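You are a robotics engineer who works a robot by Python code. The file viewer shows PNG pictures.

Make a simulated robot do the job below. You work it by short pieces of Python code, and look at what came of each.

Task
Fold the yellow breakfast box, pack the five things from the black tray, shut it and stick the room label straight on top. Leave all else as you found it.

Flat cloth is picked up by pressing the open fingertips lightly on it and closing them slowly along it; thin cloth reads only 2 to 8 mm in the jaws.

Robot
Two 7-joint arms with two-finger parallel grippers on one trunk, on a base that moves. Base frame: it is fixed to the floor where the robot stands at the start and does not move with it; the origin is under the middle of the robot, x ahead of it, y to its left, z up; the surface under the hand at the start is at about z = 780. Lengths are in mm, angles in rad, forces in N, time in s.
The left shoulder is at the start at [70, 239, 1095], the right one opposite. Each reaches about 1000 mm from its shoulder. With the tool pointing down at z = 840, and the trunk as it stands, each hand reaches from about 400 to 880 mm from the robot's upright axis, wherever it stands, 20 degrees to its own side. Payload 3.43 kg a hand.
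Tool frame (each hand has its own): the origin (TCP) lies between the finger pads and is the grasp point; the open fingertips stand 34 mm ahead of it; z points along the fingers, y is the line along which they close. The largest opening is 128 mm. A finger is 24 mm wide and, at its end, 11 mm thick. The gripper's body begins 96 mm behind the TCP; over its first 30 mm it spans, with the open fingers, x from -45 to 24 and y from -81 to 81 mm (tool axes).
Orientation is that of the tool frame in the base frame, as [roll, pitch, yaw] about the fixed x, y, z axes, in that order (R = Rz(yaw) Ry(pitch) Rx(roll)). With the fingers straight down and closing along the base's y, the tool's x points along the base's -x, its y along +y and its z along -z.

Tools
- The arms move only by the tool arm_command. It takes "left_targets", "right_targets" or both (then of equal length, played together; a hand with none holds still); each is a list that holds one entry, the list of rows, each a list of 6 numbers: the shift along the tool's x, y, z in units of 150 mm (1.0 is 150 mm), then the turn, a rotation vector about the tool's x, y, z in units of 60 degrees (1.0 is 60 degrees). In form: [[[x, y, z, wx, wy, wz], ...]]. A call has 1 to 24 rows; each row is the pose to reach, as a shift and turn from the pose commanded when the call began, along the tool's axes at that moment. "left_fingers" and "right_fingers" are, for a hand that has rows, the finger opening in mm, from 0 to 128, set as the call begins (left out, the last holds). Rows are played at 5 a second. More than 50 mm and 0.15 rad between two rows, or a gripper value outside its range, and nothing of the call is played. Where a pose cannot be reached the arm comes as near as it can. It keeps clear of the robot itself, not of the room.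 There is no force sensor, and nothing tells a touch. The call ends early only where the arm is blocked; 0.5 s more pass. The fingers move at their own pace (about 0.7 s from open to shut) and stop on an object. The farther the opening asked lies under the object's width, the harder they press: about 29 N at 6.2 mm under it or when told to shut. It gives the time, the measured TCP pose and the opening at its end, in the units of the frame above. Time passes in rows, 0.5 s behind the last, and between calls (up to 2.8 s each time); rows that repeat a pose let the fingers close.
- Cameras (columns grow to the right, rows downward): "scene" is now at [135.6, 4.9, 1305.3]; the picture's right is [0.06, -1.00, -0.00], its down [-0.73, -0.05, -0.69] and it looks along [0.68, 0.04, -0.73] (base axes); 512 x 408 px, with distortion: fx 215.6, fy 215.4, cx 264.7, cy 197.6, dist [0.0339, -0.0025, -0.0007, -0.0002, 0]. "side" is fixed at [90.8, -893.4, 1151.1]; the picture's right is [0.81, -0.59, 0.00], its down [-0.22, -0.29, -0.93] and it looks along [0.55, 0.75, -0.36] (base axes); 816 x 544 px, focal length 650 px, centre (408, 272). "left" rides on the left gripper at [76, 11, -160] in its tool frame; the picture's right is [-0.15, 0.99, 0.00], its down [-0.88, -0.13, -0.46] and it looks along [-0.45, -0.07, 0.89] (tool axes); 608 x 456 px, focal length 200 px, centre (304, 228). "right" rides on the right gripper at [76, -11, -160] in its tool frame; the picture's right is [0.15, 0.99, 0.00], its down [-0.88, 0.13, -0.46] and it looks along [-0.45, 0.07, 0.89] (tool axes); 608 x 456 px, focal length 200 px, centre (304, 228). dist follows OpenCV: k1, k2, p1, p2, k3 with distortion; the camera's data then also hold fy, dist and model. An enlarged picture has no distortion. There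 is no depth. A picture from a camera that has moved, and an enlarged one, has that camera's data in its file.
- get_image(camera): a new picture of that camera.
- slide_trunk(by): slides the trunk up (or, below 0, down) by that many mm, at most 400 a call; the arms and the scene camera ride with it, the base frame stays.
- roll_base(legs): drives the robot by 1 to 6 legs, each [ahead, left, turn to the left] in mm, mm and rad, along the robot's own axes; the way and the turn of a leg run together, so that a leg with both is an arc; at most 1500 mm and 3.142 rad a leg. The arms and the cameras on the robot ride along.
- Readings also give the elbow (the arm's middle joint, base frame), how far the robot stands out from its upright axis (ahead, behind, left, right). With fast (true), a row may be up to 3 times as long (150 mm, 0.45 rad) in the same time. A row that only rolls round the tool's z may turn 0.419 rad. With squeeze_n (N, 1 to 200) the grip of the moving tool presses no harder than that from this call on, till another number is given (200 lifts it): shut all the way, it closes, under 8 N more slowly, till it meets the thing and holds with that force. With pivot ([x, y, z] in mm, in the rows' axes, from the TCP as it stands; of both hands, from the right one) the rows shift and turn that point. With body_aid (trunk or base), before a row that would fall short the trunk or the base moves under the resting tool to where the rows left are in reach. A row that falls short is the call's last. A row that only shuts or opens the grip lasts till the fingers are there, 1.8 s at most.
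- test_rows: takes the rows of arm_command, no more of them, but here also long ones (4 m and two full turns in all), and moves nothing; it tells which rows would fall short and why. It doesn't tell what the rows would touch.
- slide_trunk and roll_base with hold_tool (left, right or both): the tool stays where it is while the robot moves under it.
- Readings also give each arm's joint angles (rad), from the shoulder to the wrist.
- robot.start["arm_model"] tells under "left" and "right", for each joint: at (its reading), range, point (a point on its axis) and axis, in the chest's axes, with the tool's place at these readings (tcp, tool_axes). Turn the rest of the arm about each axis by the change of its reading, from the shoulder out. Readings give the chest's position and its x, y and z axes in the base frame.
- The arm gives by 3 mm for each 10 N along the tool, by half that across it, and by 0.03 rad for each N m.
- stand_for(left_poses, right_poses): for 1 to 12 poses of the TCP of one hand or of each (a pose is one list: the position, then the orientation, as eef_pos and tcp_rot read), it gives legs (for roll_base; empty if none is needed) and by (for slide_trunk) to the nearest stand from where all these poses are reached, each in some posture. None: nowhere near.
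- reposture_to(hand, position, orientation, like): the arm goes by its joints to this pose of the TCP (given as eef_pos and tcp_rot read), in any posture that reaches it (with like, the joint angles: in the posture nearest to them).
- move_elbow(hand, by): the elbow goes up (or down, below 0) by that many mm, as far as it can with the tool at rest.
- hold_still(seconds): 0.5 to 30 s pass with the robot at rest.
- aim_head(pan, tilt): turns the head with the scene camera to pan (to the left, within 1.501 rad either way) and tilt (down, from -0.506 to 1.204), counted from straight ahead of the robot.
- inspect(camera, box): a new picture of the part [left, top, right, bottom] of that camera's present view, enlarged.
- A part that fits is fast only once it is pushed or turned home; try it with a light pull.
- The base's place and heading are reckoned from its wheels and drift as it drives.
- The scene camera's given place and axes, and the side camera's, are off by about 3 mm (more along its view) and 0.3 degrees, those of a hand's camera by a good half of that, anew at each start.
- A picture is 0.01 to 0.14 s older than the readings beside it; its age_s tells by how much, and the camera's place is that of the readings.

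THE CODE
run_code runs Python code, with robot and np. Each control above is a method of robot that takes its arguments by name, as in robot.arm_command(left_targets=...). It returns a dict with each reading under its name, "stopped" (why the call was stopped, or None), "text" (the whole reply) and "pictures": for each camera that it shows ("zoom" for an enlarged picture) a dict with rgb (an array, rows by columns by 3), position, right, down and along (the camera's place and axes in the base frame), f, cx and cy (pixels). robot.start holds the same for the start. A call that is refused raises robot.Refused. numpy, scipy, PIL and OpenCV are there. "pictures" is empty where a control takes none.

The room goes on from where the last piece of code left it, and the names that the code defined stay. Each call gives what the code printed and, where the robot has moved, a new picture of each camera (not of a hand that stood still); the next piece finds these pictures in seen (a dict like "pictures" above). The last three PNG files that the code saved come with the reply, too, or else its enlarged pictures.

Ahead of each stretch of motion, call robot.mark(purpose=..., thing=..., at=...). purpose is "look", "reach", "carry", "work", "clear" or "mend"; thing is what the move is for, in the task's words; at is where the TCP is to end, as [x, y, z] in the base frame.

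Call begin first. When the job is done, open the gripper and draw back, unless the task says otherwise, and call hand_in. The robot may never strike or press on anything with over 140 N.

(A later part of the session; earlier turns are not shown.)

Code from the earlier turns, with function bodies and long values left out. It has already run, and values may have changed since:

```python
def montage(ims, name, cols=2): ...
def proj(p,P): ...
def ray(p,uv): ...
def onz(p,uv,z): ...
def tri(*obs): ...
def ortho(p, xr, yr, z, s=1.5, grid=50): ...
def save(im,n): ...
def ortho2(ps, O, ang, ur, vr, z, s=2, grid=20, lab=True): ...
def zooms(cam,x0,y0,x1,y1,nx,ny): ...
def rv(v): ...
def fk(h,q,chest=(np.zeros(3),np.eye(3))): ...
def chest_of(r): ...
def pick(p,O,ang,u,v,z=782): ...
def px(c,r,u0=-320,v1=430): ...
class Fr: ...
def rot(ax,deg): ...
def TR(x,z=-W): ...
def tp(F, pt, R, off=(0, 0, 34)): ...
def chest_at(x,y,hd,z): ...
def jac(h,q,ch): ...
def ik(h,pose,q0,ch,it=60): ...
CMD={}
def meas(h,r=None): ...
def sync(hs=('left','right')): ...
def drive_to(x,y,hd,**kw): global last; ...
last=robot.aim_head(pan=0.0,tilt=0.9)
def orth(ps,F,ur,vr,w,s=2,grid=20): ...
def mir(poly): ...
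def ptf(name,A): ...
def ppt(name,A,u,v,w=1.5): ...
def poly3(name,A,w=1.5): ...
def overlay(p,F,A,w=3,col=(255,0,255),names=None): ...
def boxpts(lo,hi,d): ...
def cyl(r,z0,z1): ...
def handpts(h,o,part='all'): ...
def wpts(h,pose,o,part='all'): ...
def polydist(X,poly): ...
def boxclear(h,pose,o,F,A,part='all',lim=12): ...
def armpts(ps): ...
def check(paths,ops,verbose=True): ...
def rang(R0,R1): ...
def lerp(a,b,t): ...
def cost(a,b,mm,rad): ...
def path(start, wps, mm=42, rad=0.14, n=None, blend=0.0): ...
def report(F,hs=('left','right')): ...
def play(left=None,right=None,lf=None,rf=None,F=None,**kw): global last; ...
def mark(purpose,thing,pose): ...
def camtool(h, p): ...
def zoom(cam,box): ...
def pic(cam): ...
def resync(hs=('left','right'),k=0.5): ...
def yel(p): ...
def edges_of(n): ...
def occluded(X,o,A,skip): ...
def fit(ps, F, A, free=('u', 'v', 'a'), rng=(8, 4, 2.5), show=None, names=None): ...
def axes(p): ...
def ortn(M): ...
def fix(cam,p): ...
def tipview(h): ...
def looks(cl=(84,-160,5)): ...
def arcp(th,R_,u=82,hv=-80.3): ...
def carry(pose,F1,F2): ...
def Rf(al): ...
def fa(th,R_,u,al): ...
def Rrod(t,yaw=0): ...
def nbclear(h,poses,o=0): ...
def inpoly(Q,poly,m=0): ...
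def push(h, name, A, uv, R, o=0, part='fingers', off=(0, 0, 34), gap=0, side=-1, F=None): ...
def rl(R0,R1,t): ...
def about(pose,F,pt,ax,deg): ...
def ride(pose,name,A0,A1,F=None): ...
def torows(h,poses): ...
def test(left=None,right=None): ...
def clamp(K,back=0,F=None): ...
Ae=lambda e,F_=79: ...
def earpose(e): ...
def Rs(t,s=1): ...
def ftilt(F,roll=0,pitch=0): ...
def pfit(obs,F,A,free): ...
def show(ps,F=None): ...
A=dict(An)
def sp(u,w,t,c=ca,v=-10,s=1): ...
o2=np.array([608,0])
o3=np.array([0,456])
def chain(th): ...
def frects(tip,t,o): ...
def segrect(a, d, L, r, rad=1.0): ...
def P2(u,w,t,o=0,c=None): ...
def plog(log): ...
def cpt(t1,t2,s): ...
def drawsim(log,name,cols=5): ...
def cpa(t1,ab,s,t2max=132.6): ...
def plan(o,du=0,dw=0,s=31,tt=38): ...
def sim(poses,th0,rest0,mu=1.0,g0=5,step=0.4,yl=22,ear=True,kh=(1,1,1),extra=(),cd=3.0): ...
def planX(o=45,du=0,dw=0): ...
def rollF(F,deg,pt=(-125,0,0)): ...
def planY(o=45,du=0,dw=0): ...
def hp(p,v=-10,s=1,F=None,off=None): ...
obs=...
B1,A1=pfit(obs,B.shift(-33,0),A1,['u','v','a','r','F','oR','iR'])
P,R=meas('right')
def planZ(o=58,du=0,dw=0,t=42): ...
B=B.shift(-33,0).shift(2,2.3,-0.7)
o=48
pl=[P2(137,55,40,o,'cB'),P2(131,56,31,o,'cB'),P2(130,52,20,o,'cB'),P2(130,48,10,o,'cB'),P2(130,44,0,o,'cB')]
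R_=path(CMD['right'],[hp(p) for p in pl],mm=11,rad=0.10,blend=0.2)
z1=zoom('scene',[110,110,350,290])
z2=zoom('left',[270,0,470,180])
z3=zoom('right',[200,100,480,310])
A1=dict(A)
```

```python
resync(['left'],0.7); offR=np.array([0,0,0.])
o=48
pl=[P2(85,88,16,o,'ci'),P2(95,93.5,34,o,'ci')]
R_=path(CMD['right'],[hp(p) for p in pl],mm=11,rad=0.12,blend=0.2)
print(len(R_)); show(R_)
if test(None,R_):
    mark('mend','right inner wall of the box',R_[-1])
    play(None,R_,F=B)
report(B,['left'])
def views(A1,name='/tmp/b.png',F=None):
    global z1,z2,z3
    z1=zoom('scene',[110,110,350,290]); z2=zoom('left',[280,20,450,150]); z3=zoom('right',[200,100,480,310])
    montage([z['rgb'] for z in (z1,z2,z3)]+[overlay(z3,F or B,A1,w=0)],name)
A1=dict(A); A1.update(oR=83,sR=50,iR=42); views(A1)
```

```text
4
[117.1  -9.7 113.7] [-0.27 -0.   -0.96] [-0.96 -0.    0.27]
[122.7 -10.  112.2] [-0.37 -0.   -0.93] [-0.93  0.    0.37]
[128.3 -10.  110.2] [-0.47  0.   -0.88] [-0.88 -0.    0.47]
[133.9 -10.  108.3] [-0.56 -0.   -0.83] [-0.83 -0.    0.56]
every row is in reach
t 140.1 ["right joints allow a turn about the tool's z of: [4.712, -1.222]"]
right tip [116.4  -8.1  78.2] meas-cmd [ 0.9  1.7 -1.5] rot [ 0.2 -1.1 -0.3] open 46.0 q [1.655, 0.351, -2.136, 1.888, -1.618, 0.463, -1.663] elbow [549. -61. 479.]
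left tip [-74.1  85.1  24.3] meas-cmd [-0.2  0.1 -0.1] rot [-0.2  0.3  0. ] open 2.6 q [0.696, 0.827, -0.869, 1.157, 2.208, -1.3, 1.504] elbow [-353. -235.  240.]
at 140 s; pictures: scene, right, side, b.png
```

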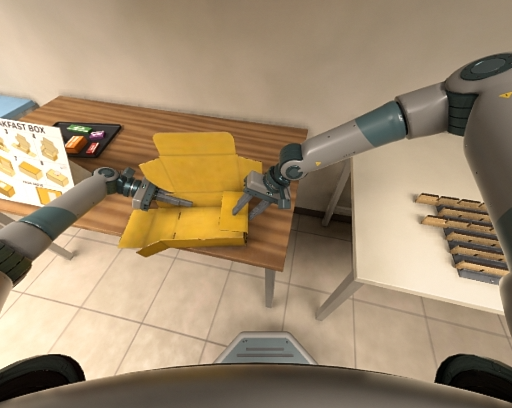

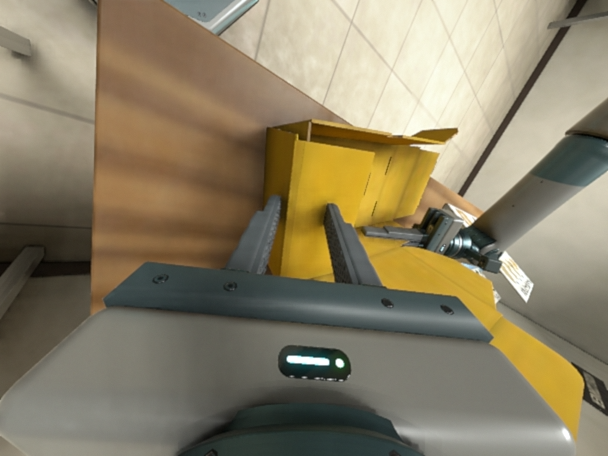

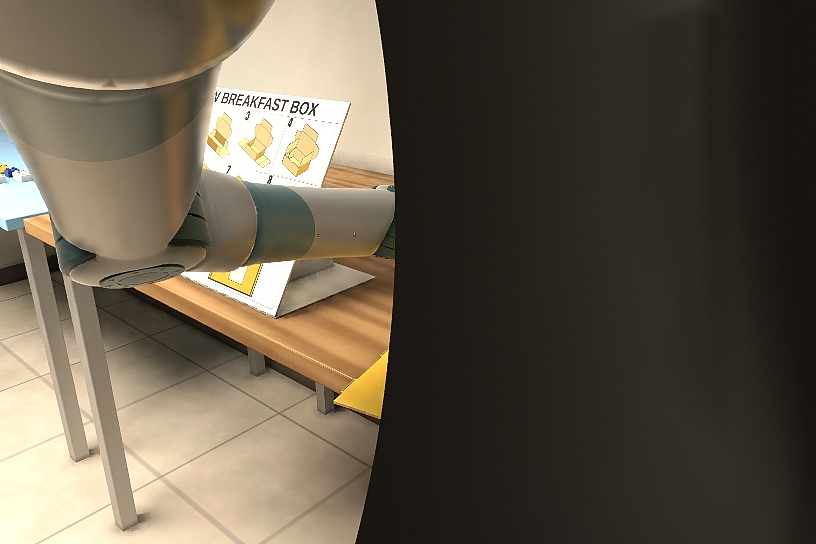

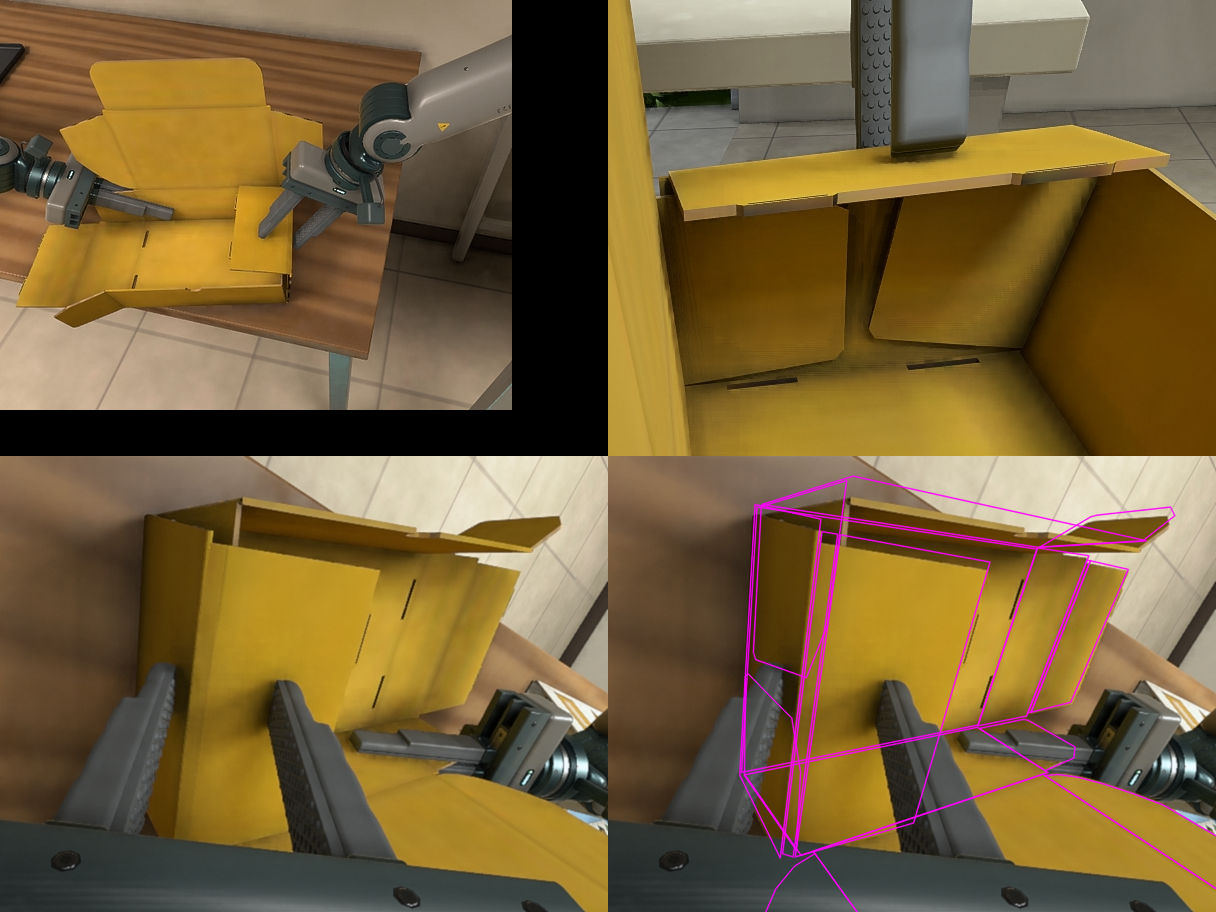

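```python
obs=[(z2,'floor',(119.4,-27,3),np.array((907,368))-o2),(z2,'floor',(119.4,-60.5,3),np.array((979,360))-o2),(z2,'floor',(119.4,27,3),np.array((798,380))-o2),(z2,'floor',(119.4,60.5,3),np.array((728,387))-o2),
(z3,'floor',(-119.4,-60.5,3),np.array((415,580))-o3),(z3,'floor',(-119.4,-27,3),np.array((403,619))-o3),(z3,'floor',(-119.4,27,3),np.array((383,676))-o3),(z3,'floor',(-119.4,60.5,3),np.array((374,708))-o3),
(z3,'F',(123,-162,1.5),np.array((242,501))-o3),
(z3,'oR',(207.7,-83,1.5),np.array((210,530))-o3),(z3,'iR',(293,-76,0),np.array((379,570))-o3),(z2,'iR',(293,76,0),np.array((682,210))-o2),(z2,'iR',(293,-76,0),np.array((1169,154))-o2),(z3,'oR',(125.3,-83,0),np.array((146,516))-o3),(z3,'oR',(207.7,83,0),np.array((175,836))-o3)][:-1]
B1,A1=pfit(obs,B,A1,['u','v','a','F','oR','iR'])
B2,A2=pfit(obs[4:11]+obs[13:],B,A1,['u','v','a','F','oR','iR'])
P,R=meas('right'); print(B1.inv(P+R@np.array([0,23,34])),B1.inv(P+R@np.array([0,-23,34])), chain(np.radians([A1['oR'],A1['sR'],A1['iR']]))[0].round(1))
```

```text
pfit {'u': 0.2, 'v': 2.7, 'a': 0.3, 'F': 81.6, 'oR': 82.7, 'iR': 41.7} res 2.6
pfit {'u': 1.0, 'v': 3.2, 'a': 0.4, 'F': 81.0, 'oR': 82.6, 'iR': 41.3} res 1.9
[ 96.79 -11.23  90.72] [135.43 -11.48  65.76] [[125.3   1.5]
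 [135.7  83.2]
 [131.6  87.6]
 [ 52.7  95.3]]
at 140 s; pictures: none, as the robot has not moved
```

```python
B=B.shift(0.5,3,0.3); A.update(F=81.3); offR=np.array([0.8,0,-1.0])
o=40
pl=[P2(97,84,27,o,'ci'),P2(96,76,18,o,'ci'),P2(97.5,67,7,o,'ci')]
R_=path(CMD['right'],[hp(p,v=-11) for p in pl],mm=9,rad=0.10,blend=0.2)
print(len(R_)); show(R_)
if test(None,R_):
    mark('work','right inner wall of the box',R_[-1])
    play(None,R_,rf=o,F=B)
report(B,['left'])
A1=dict(A); A1.update(oR=85,sR=68,iR=60); views(A1)
```

```text
5
[130.3 -11.6 106.7] [-0.48  0.   -0.88] [-0.88  0.    0.48]
[127.5 -11.  104.9] [-0.39  0.   -0.92] [-0.92 -0.    0.39]
[124.7 -11.  103.1] [-0.31 -0.   -0.95] [-0.95  0.    0.31]
[122.7 -11.  101.2] [-0.21  0.   -0.98] [-0.98  0.    0.21]
[120.7 -11.   99.3] [-0.12 -0.   -0.99] [-0.99 -0.    0.12]
every row is in reach
t 141.7 ["right joints allow a turn about the tool's z of: [4.887, -1.396]"]
right tip [116.1  -9.6  65. ] meas-cmd [-0.8  1.4 -0.5] rot [-0.1 -0.5  0. ] open 40.3 q [1.772, 0.049, -2.192, 1.733, -1.436, 0.831, -1.599] elbow [423. -55. 531.]
left tip [-74.3  82.8  24.3] meas-cmd [-0.4  0.4 -0.1] rot [-0.4  0.2  0.1] open 2.6 q [0.696, 0.831, -0.869, 1.166, 2.208, -1.295, 1.515] elbow [-354. -238.  241.]
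at 142 s; pictures: scene, right, side, b.png
```

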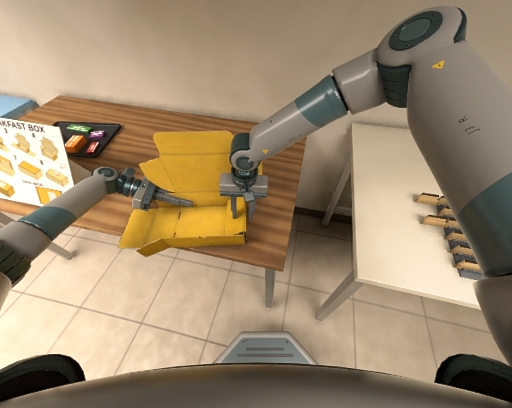

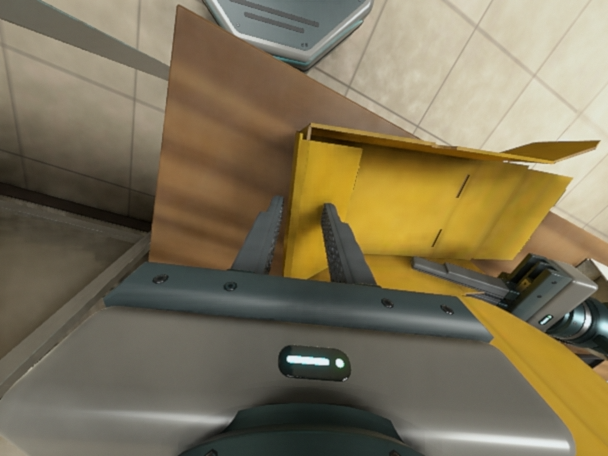

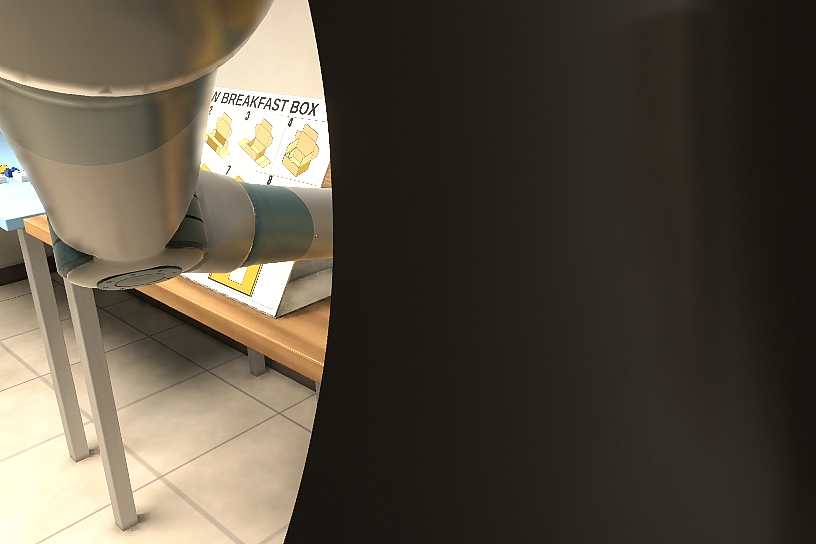

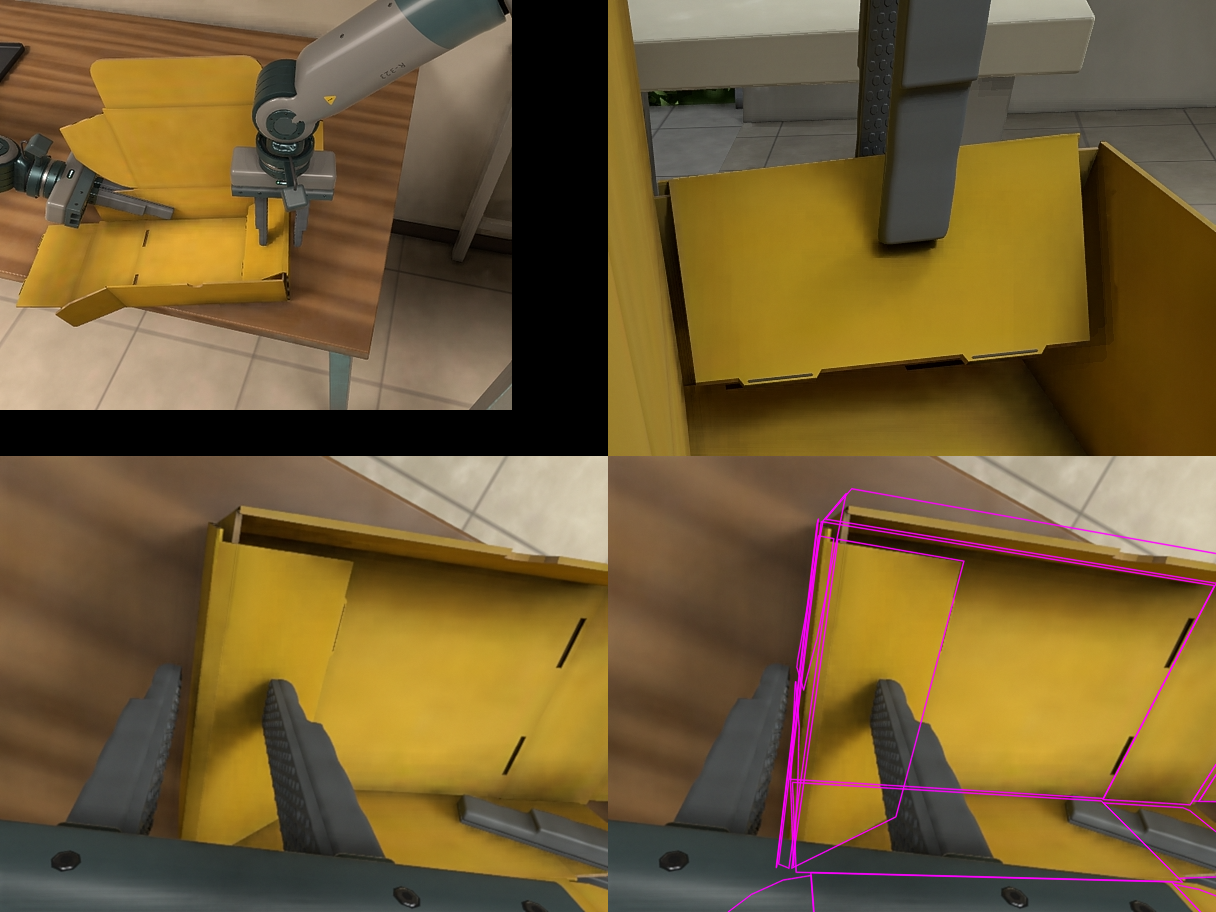

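```python
o=28; offR=np.array([0,0,-0.5])
pl=[P2(103.5,58,3,o,'ci'),P2(103.5,44,0,o,'ci')]
R_=path(CMD['right'],[hp(p,v=-10) for p in pl],mm=8,rad=0.10,blend=0.2)
print(len(R_)); show(R_)
if test(None,R_):
    mark('work','right inner wall of the box',R_[-1])
    play(None,R_,rf=o,F=B)
report(B,['left'])
A1=dict(A); A1.update(oR=88,sR=80,iR=76,F=86); views(A1)
```

```text
3
[119.4 -10.1  92.4] [-0.06  0.   -1.  ] [-1.   -0.    0.06]
[118.4 -10.   85.5] [-0.03  0.   -1.  ] [-1.   -0.    0.03]
[117.5 -10.   78.5] [ 0.  0. -1.] [-1.  0. -0.]
every row is in reach
t 142.9 ["right joints allow a turn about the tool's z of: [4.712, -1.396]"]
right tip [117.8  -9.   45.1] meas-cmd [-0.3  0.9  0.6] rot [ 0.1 -0.9 -0.4] open 28.6 q [1.752, -0.04, -2.224, 1.658, -1.414, 0.918, -1.585] elbow [384. -51. 520.]
left tip [-74.1  82.7  24.3] meas-cmd [-0.1  0.3 -0.1] rot [-0.3  0.2  0.2] open 2.6 q [0.695, 0.831, -0.869, 1.169, 2.206, -1.292, 1.517] elbow [-354. -238.  241.]
at 143 s; pictures: scene, right, side, b.png
```

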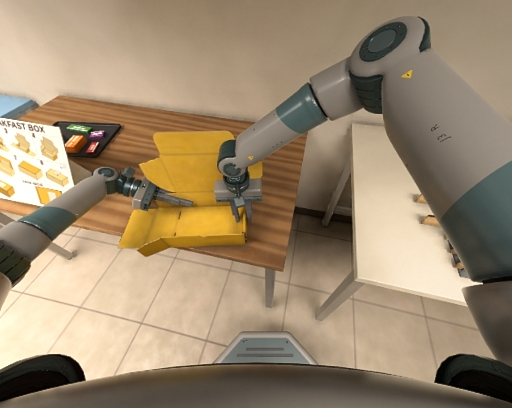

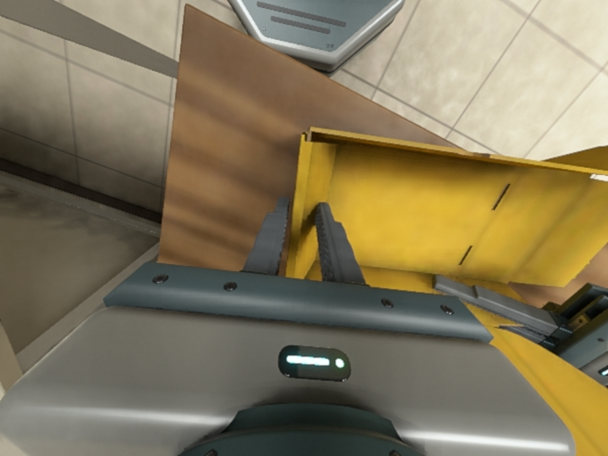

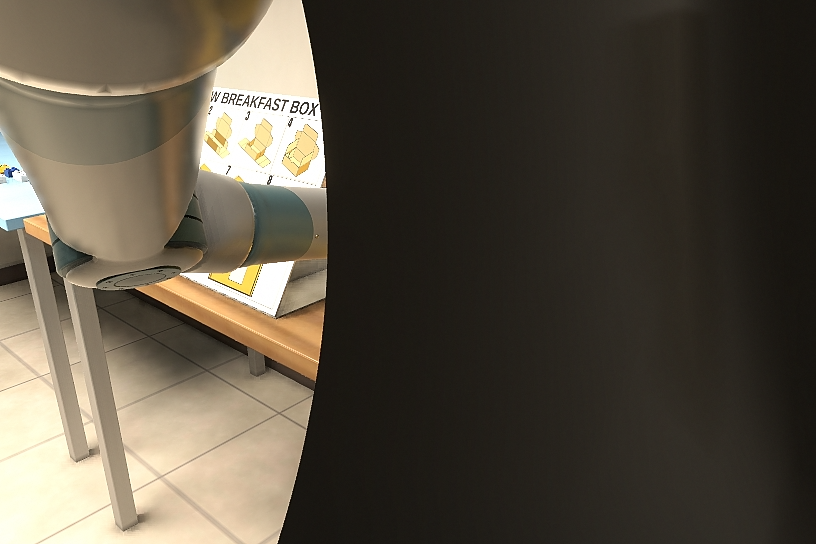

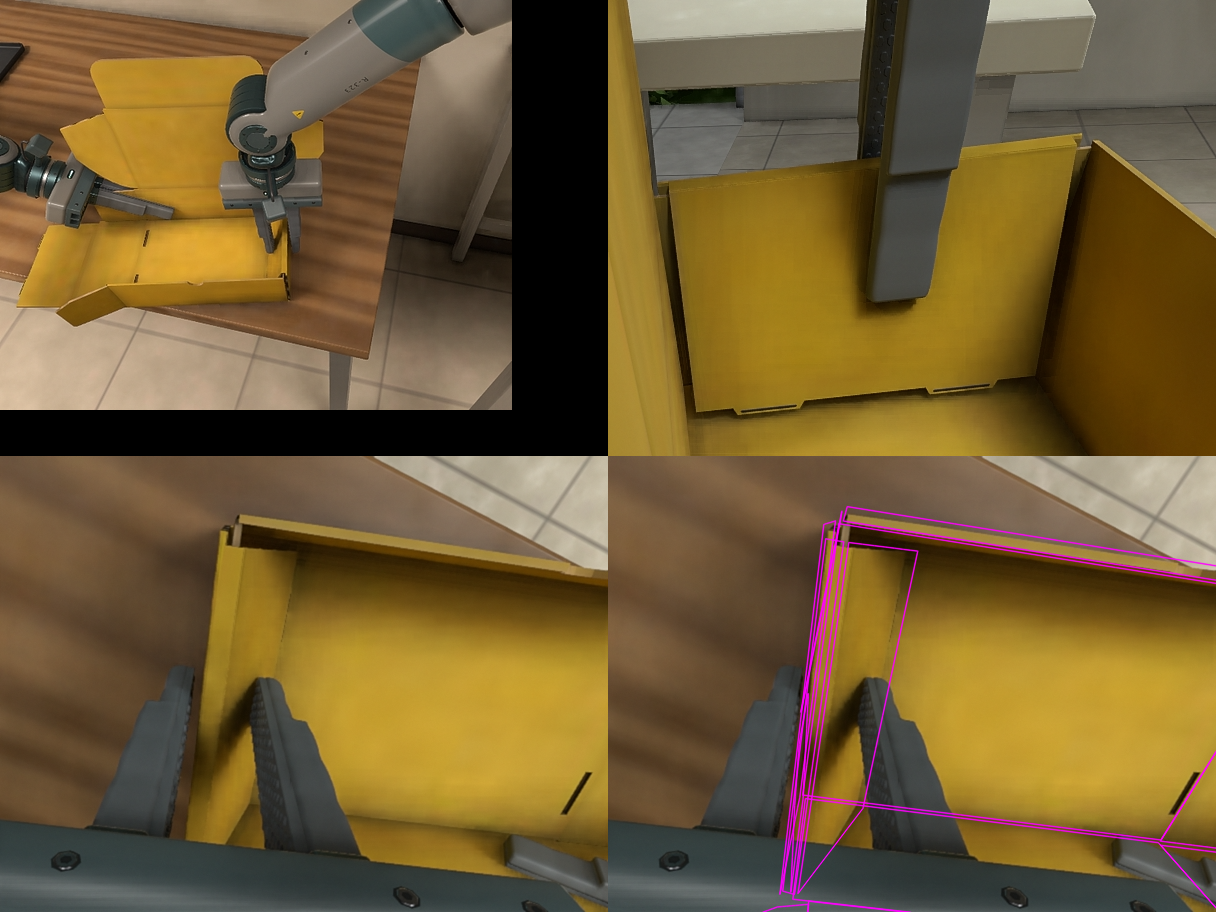

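```python
tgt=tp(B,(122.5,-10,36.5),Rs(0))
R_=path(CMD['right'],[tgt],n=4)+[tgt]*3
mark('work','right inner wall of the box',R_[-1])
play(None,R_,rf=0,F=B,squeeze_n=7)
report(B,['left']); print(last['text'][-300:])
A1=dict(A); A1.update(oR=90,sR=90,iR=90,F=88); views(A1)
```

```text
t 144.4 ["right joints allow a turn about the tool's z of: [4.712, -1.396]"]
right tip [118.1  -8.9  41.8] meas-cmd [-4.   0.9  5.3] rot [ 0.3  0.6 -0.2] open 21.7 q [1.745, -0.026, -2.225, 1.665, -1.433, 0.894, -1.587] elbow [388. -49. 519.]
left tip [-73.8  82.7  24.3] meas-cmd [ 0.1  0.3 -0.1] rot [-0.3  0.2  0.2] open 2.6 q [0.696, 0.829, -0.869, 1.168, 2.204, -1.29, 1.517] elbow [-360. -239.  240.]
-1.396]
trunk travel left (down, up): [-724.0, 216.0]
robot x, y, heading: [164.3, -1002.7, 0.437]
stands out: [678.0, 299.0, 624.0, 307.0]
chest position: [166.8, -996.3, 1242.2]
chest axes: [[0.9066, 0.4221, -0.0025], [-0.4221, 0.9066, -0.0021], [0.0014, 0.003, 1.0]]
head pan, tilt: [0.002, 0.899]
at 144 s; pictures: scene, right, side, b.png
```

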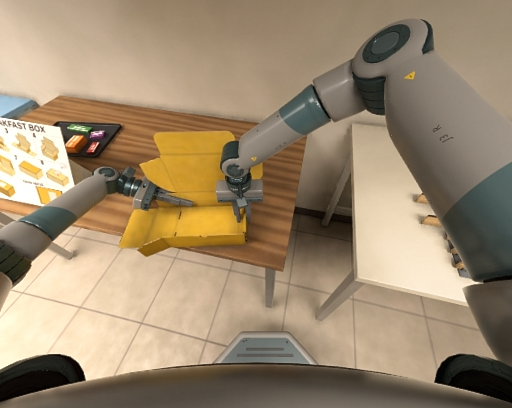

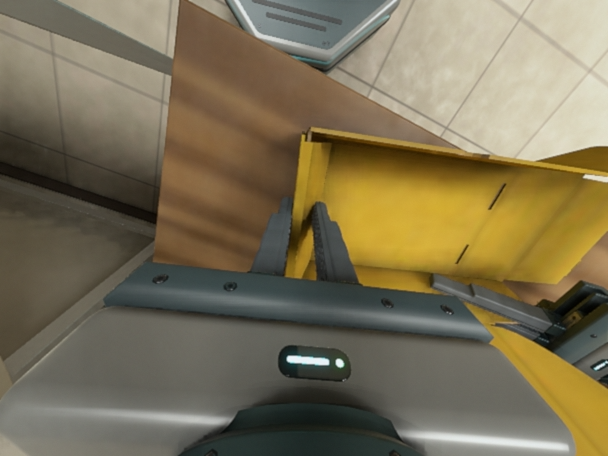

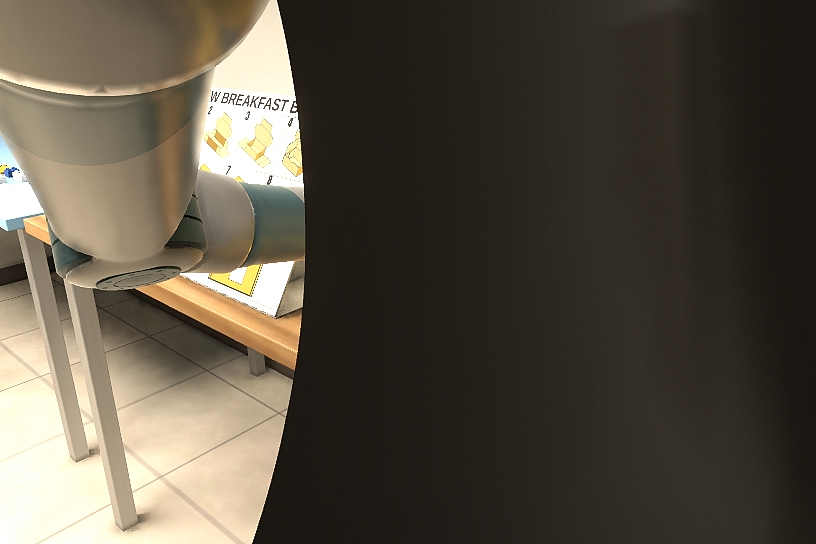

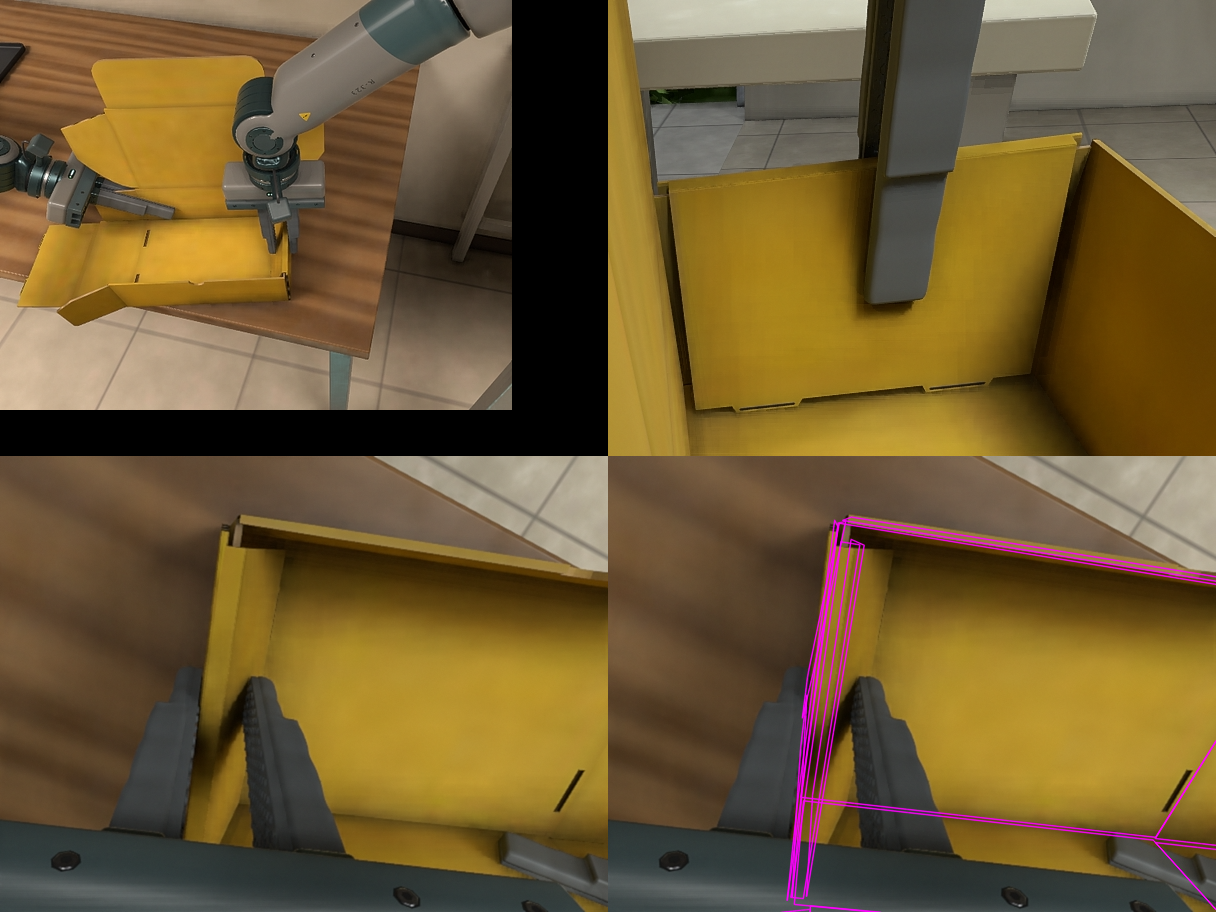

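```python
tgt=tp(B,(122.3,-10,45.5),Rs(0))
R_=path(CMD['right'],[tgt],n=2)+[tgt]*3
mark('work','right inner wall of the box',R_[-1])
play(None,R_,rf=0,F=B,squeeze_n=12)
report(B,['left']); print(last['text'][-200:])
views(A1)
```

```text
t 145.5 ["right joints allow a turn about the tool's z of: [4.712, -1.396]"]
right tip [119.  -10.   43.9] meas-cmd [-3.3 -0.2 -1.6] rot [0.4 0.1 0. ] open 21.3 q [1.752, -0.028, -2.224, 1.672, -1.433, 0.902, -1.581] elbow [390. -55. 522.]
left tip [-71.4  82.9  25.1] meas-cmd [2.4 0.3 0.4] rot [-0.3 -0.4  0.4] open 2.6 q [0.691, 0.829, -0.866, 1.171, 2.213, -1.29, 1.513] elbow [-359. -239.  239.]
ands out: [678.0, 299.0, 624.0, 307.0]
chest position: [167.0, -995.5, 1242.1]
chest axes: [[0.9067, 0.4217, -0.0037], [-0.4217, 0.9067, -0.0018], [0.0026, 0.0032, 1.0]]
head pan, tilt: [0.002, 0.899]
at 146 s; pictures: scene, side, b.png
```

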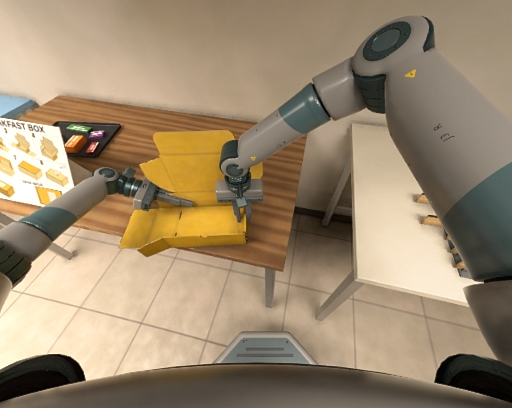

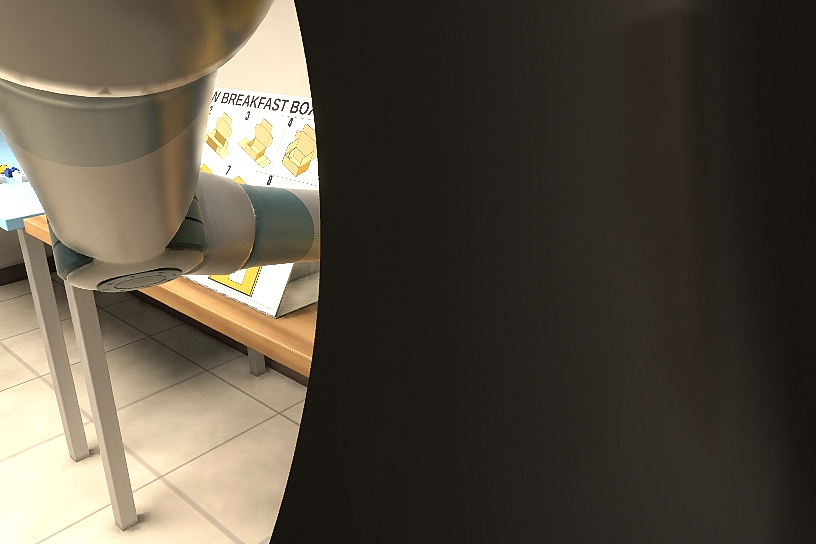

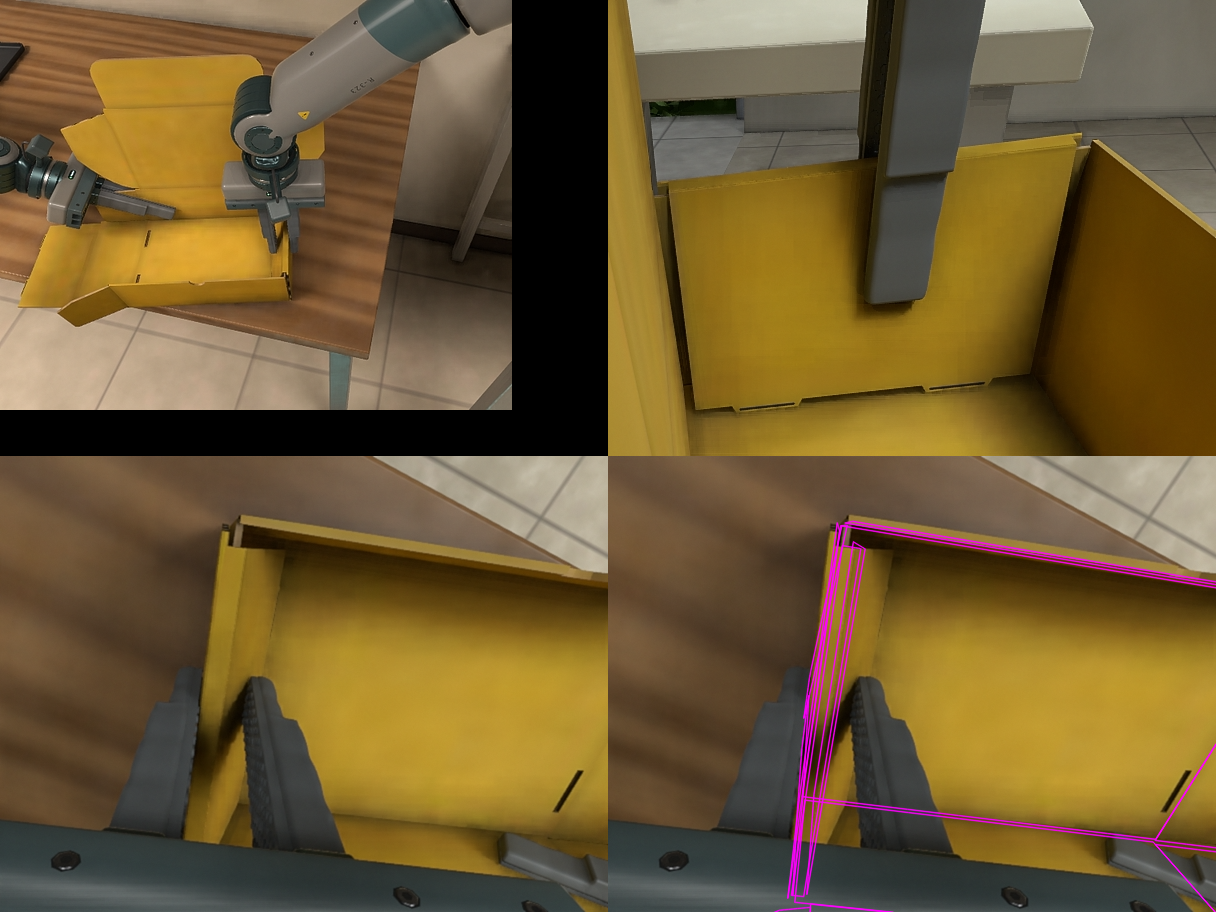

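```python
R_=path(CMD['right'],[tp(B,(115,-10,40),Rs(0)),tp(B,(113.5,-10,13),Rs(0))],mm=9,blend=0.2)
mark('work','right inner wall of the box',R_[-1])
play(None,R_,rf=35,F=B,squeeze_n=30)
report(B,['left'])
views(A1)
```

```text
t 147.0 ["right joints allow a turn about the tool's z of: [4.712, -1.396]"]
right tip [113.8  -9.4  11.9] meas-cmd [-0.2  0.4 -1.1] rot [ 0.3 -0.8 -0.5] open 35.4 q [1.7, -0.072, -2.257, 1.613, -1.45, 0.89, -1.571] elbow [371. -50. 495.]
left tip [-72.5  82.8  24.1] meas-cmd [ 1.5  0.3 -0.2] rot [-0.3  0.3  0.3] open 2.6 q [0.696, 0.833, -0.869, 1.176, 2.204, -1.288, 1.522] elbow [-360. -238.  240.]
at 147 s; pictures: scene, right, side, b.png
```

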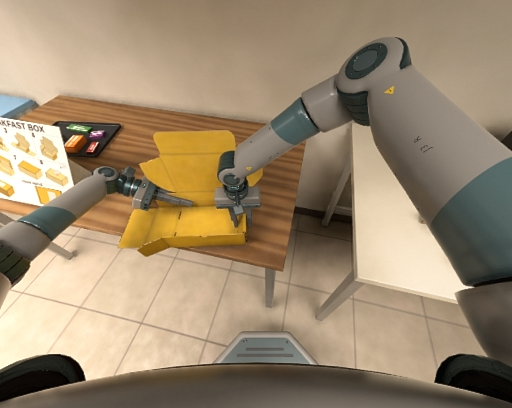

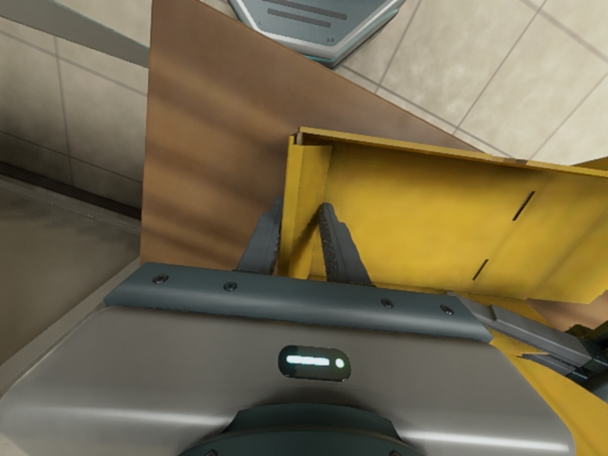

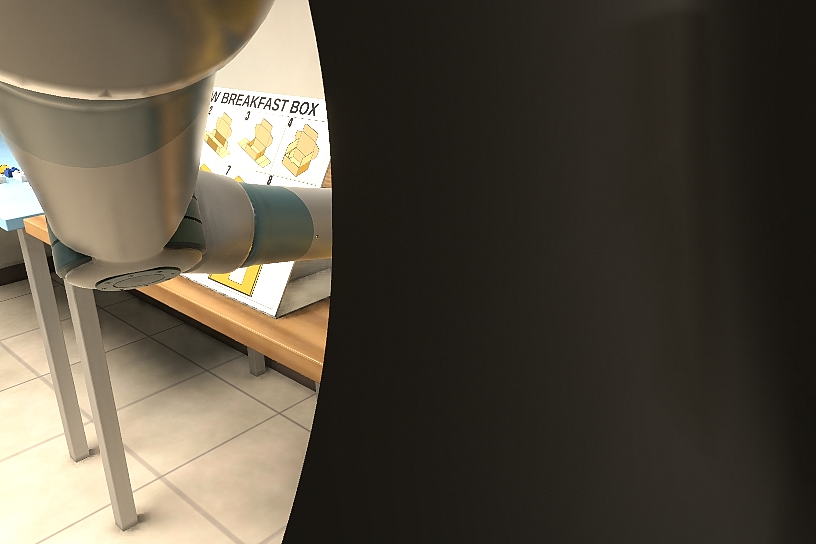

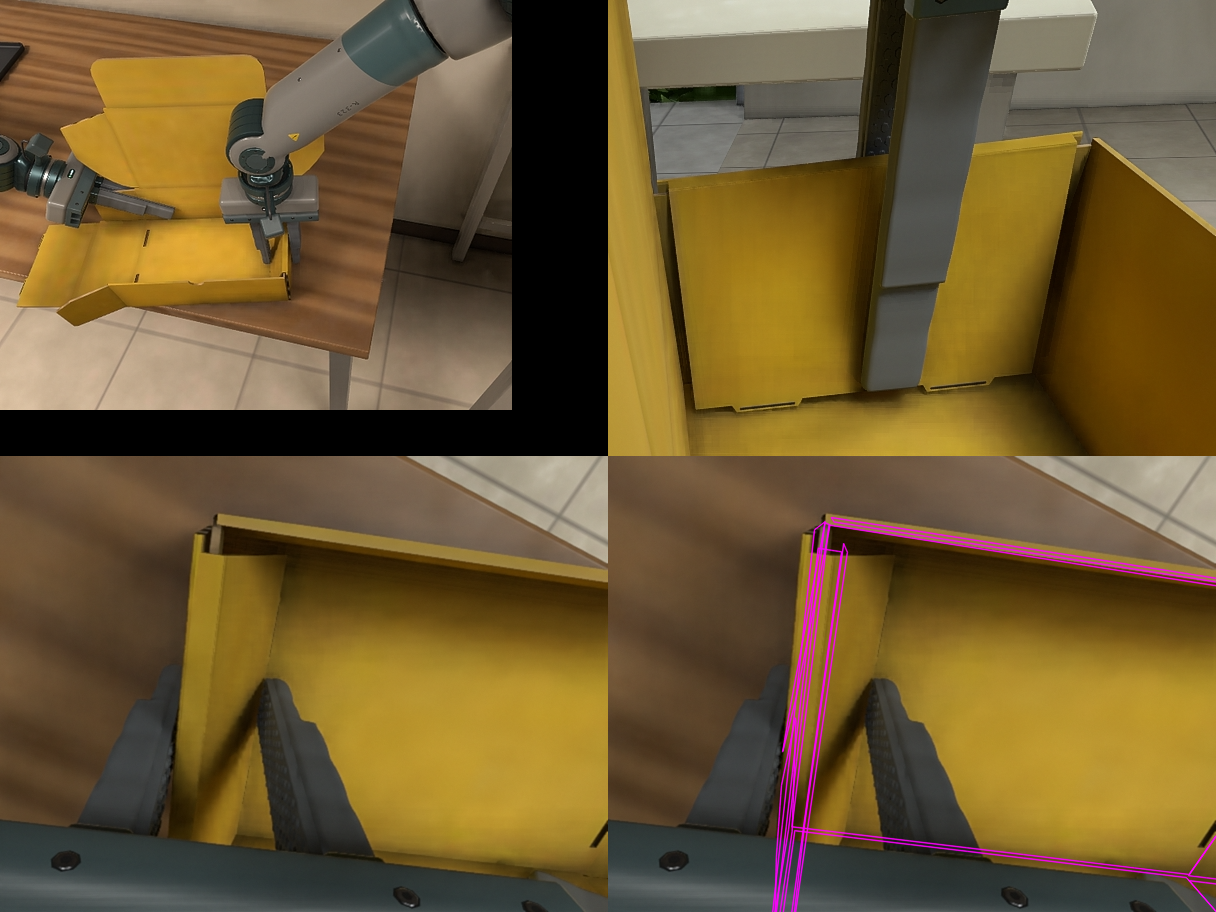

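```python
tgt=tp(B,(118,-10,14.5),Rs(0))
mark('work','right inner wall of the box',tgt)
play(None,[tgt]*2,rf=20,F=B,squeeze_n=28)
report(B,['left'])
views(A1)
```

```text
t 147.9 ["right joints allow a turn about the tool's z of: [4.712, -1.396]"]
right tip [117.1  -9.6  14.4] meas-cmd [-0.5  0.2 -0.1] rot [0.3 0.6 0.1] open 22.8 q [1.703, -0.047, -2.255, 1.634, -1.463, 0.867, -1.58] elbow [380. -48. 501.]
left tip [-74.1  81.3  25. ] meas-cmd [-0.2 -1.3  0.6] rot [-0.3  0.2  0.4] open 2.6 q [0.695, 0.833, -0.867, 1.173, 2.208, -1.29, 1.518] elbow [-365. -236.  239.]
at 148 s; pictures: scene, right, side, b.png
```

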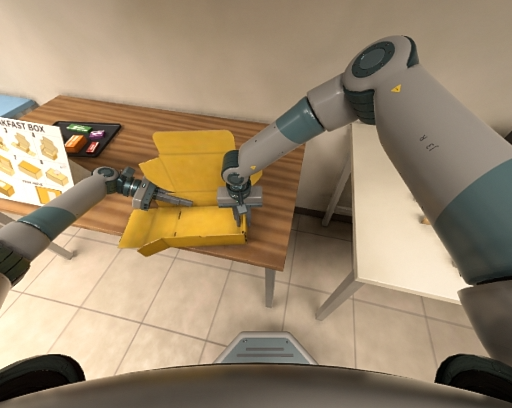

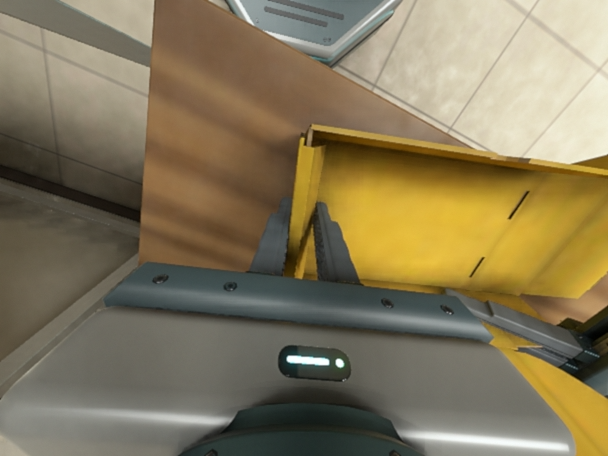

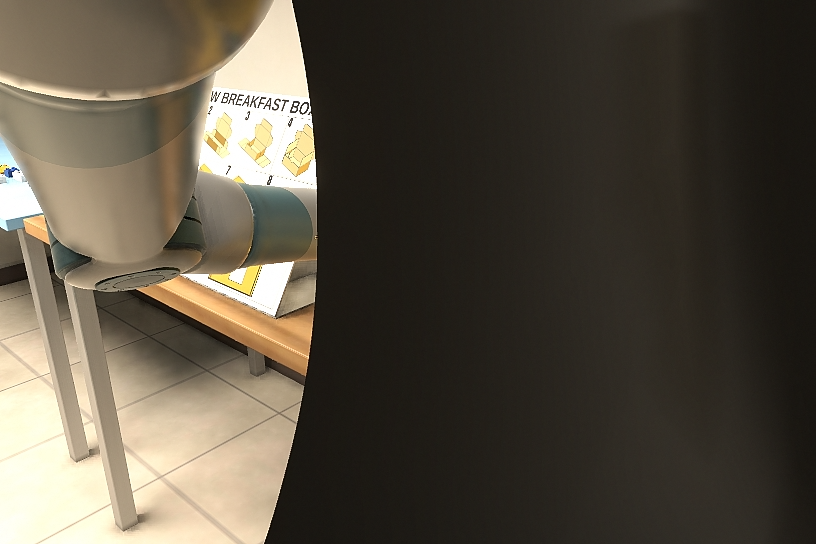

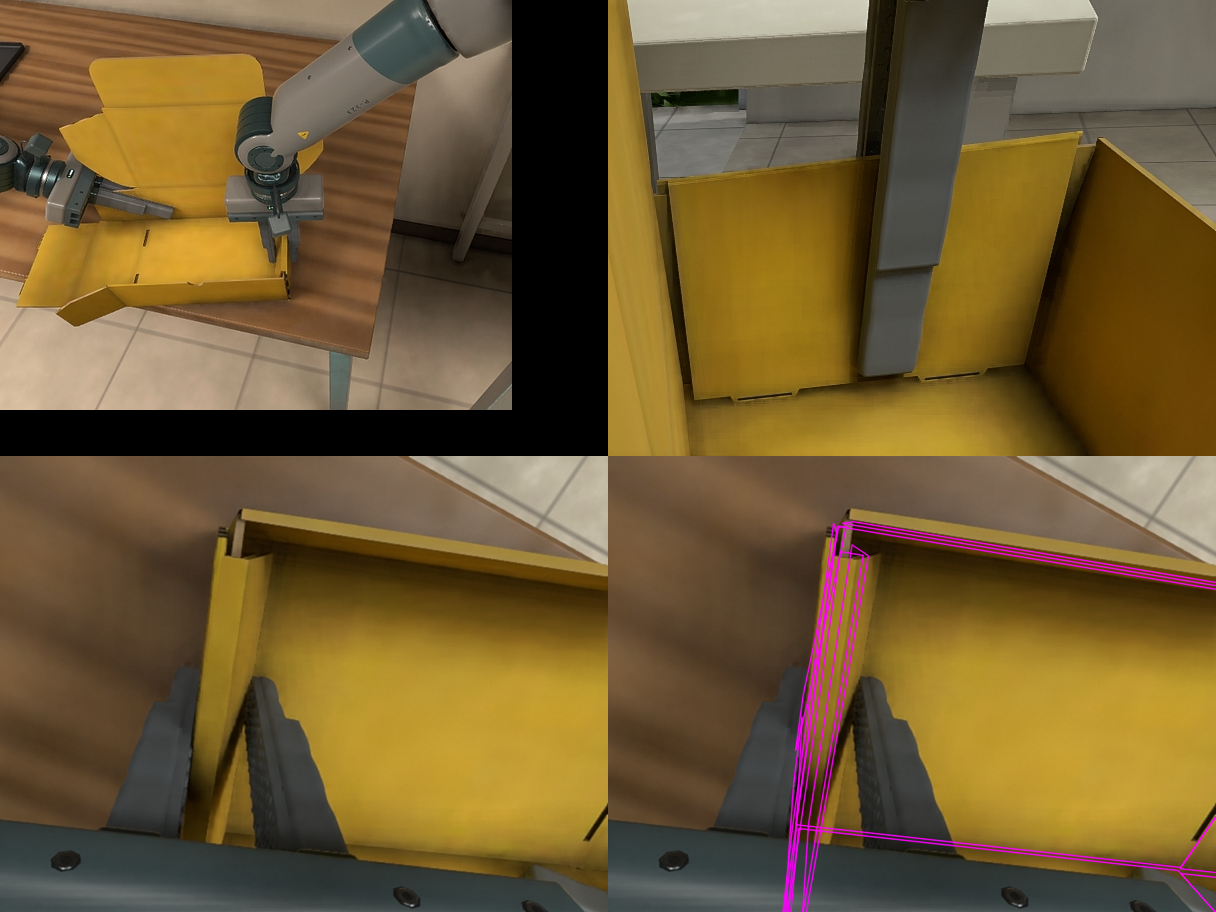

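```python
tgt=tp(B,(123,-10,14.5),Rs(0))
mark('work','right inner wall of the box',tgt)
play(None,[tgt]*3,rf=4,F=B,squeeze_n=28)
report(B,['left']); print([l for l in last['text'].split('\n') if 'click' in l.lower() or 'sound' in l.lower()])
views(A1)
zt=zoom('left',[295,100,405,140]); save(zt['rgb'],'/tmp/c.png')
```

```text
t 148.7 ["right joints allow a turn about the tool's z of: [4.712, -1.396]"]
right tip [123.3  -9.4  14. ] meas-cmd [ 0.1  0.4 -0.5] rot [ 0.3 -0.4  0.1] open 8.7 q [1.688, -0.031, -2.238, 1.639, -1.487, 0.902, -1.571] elbow [390. -50. 495.]
left tip [-73.9  81.3  24.8] meas-cmd [ 0.1 -1.2  0.5] rot [-0.3  0.4  0.2] open 2.6 q [0.696, 0.831, -0.869, 1.169, 2.204, -1.292, 1.517] elbow [-358. -240.  239.]
[]
at 149 s; pictures: scene, right, side, b.png, c.png
```

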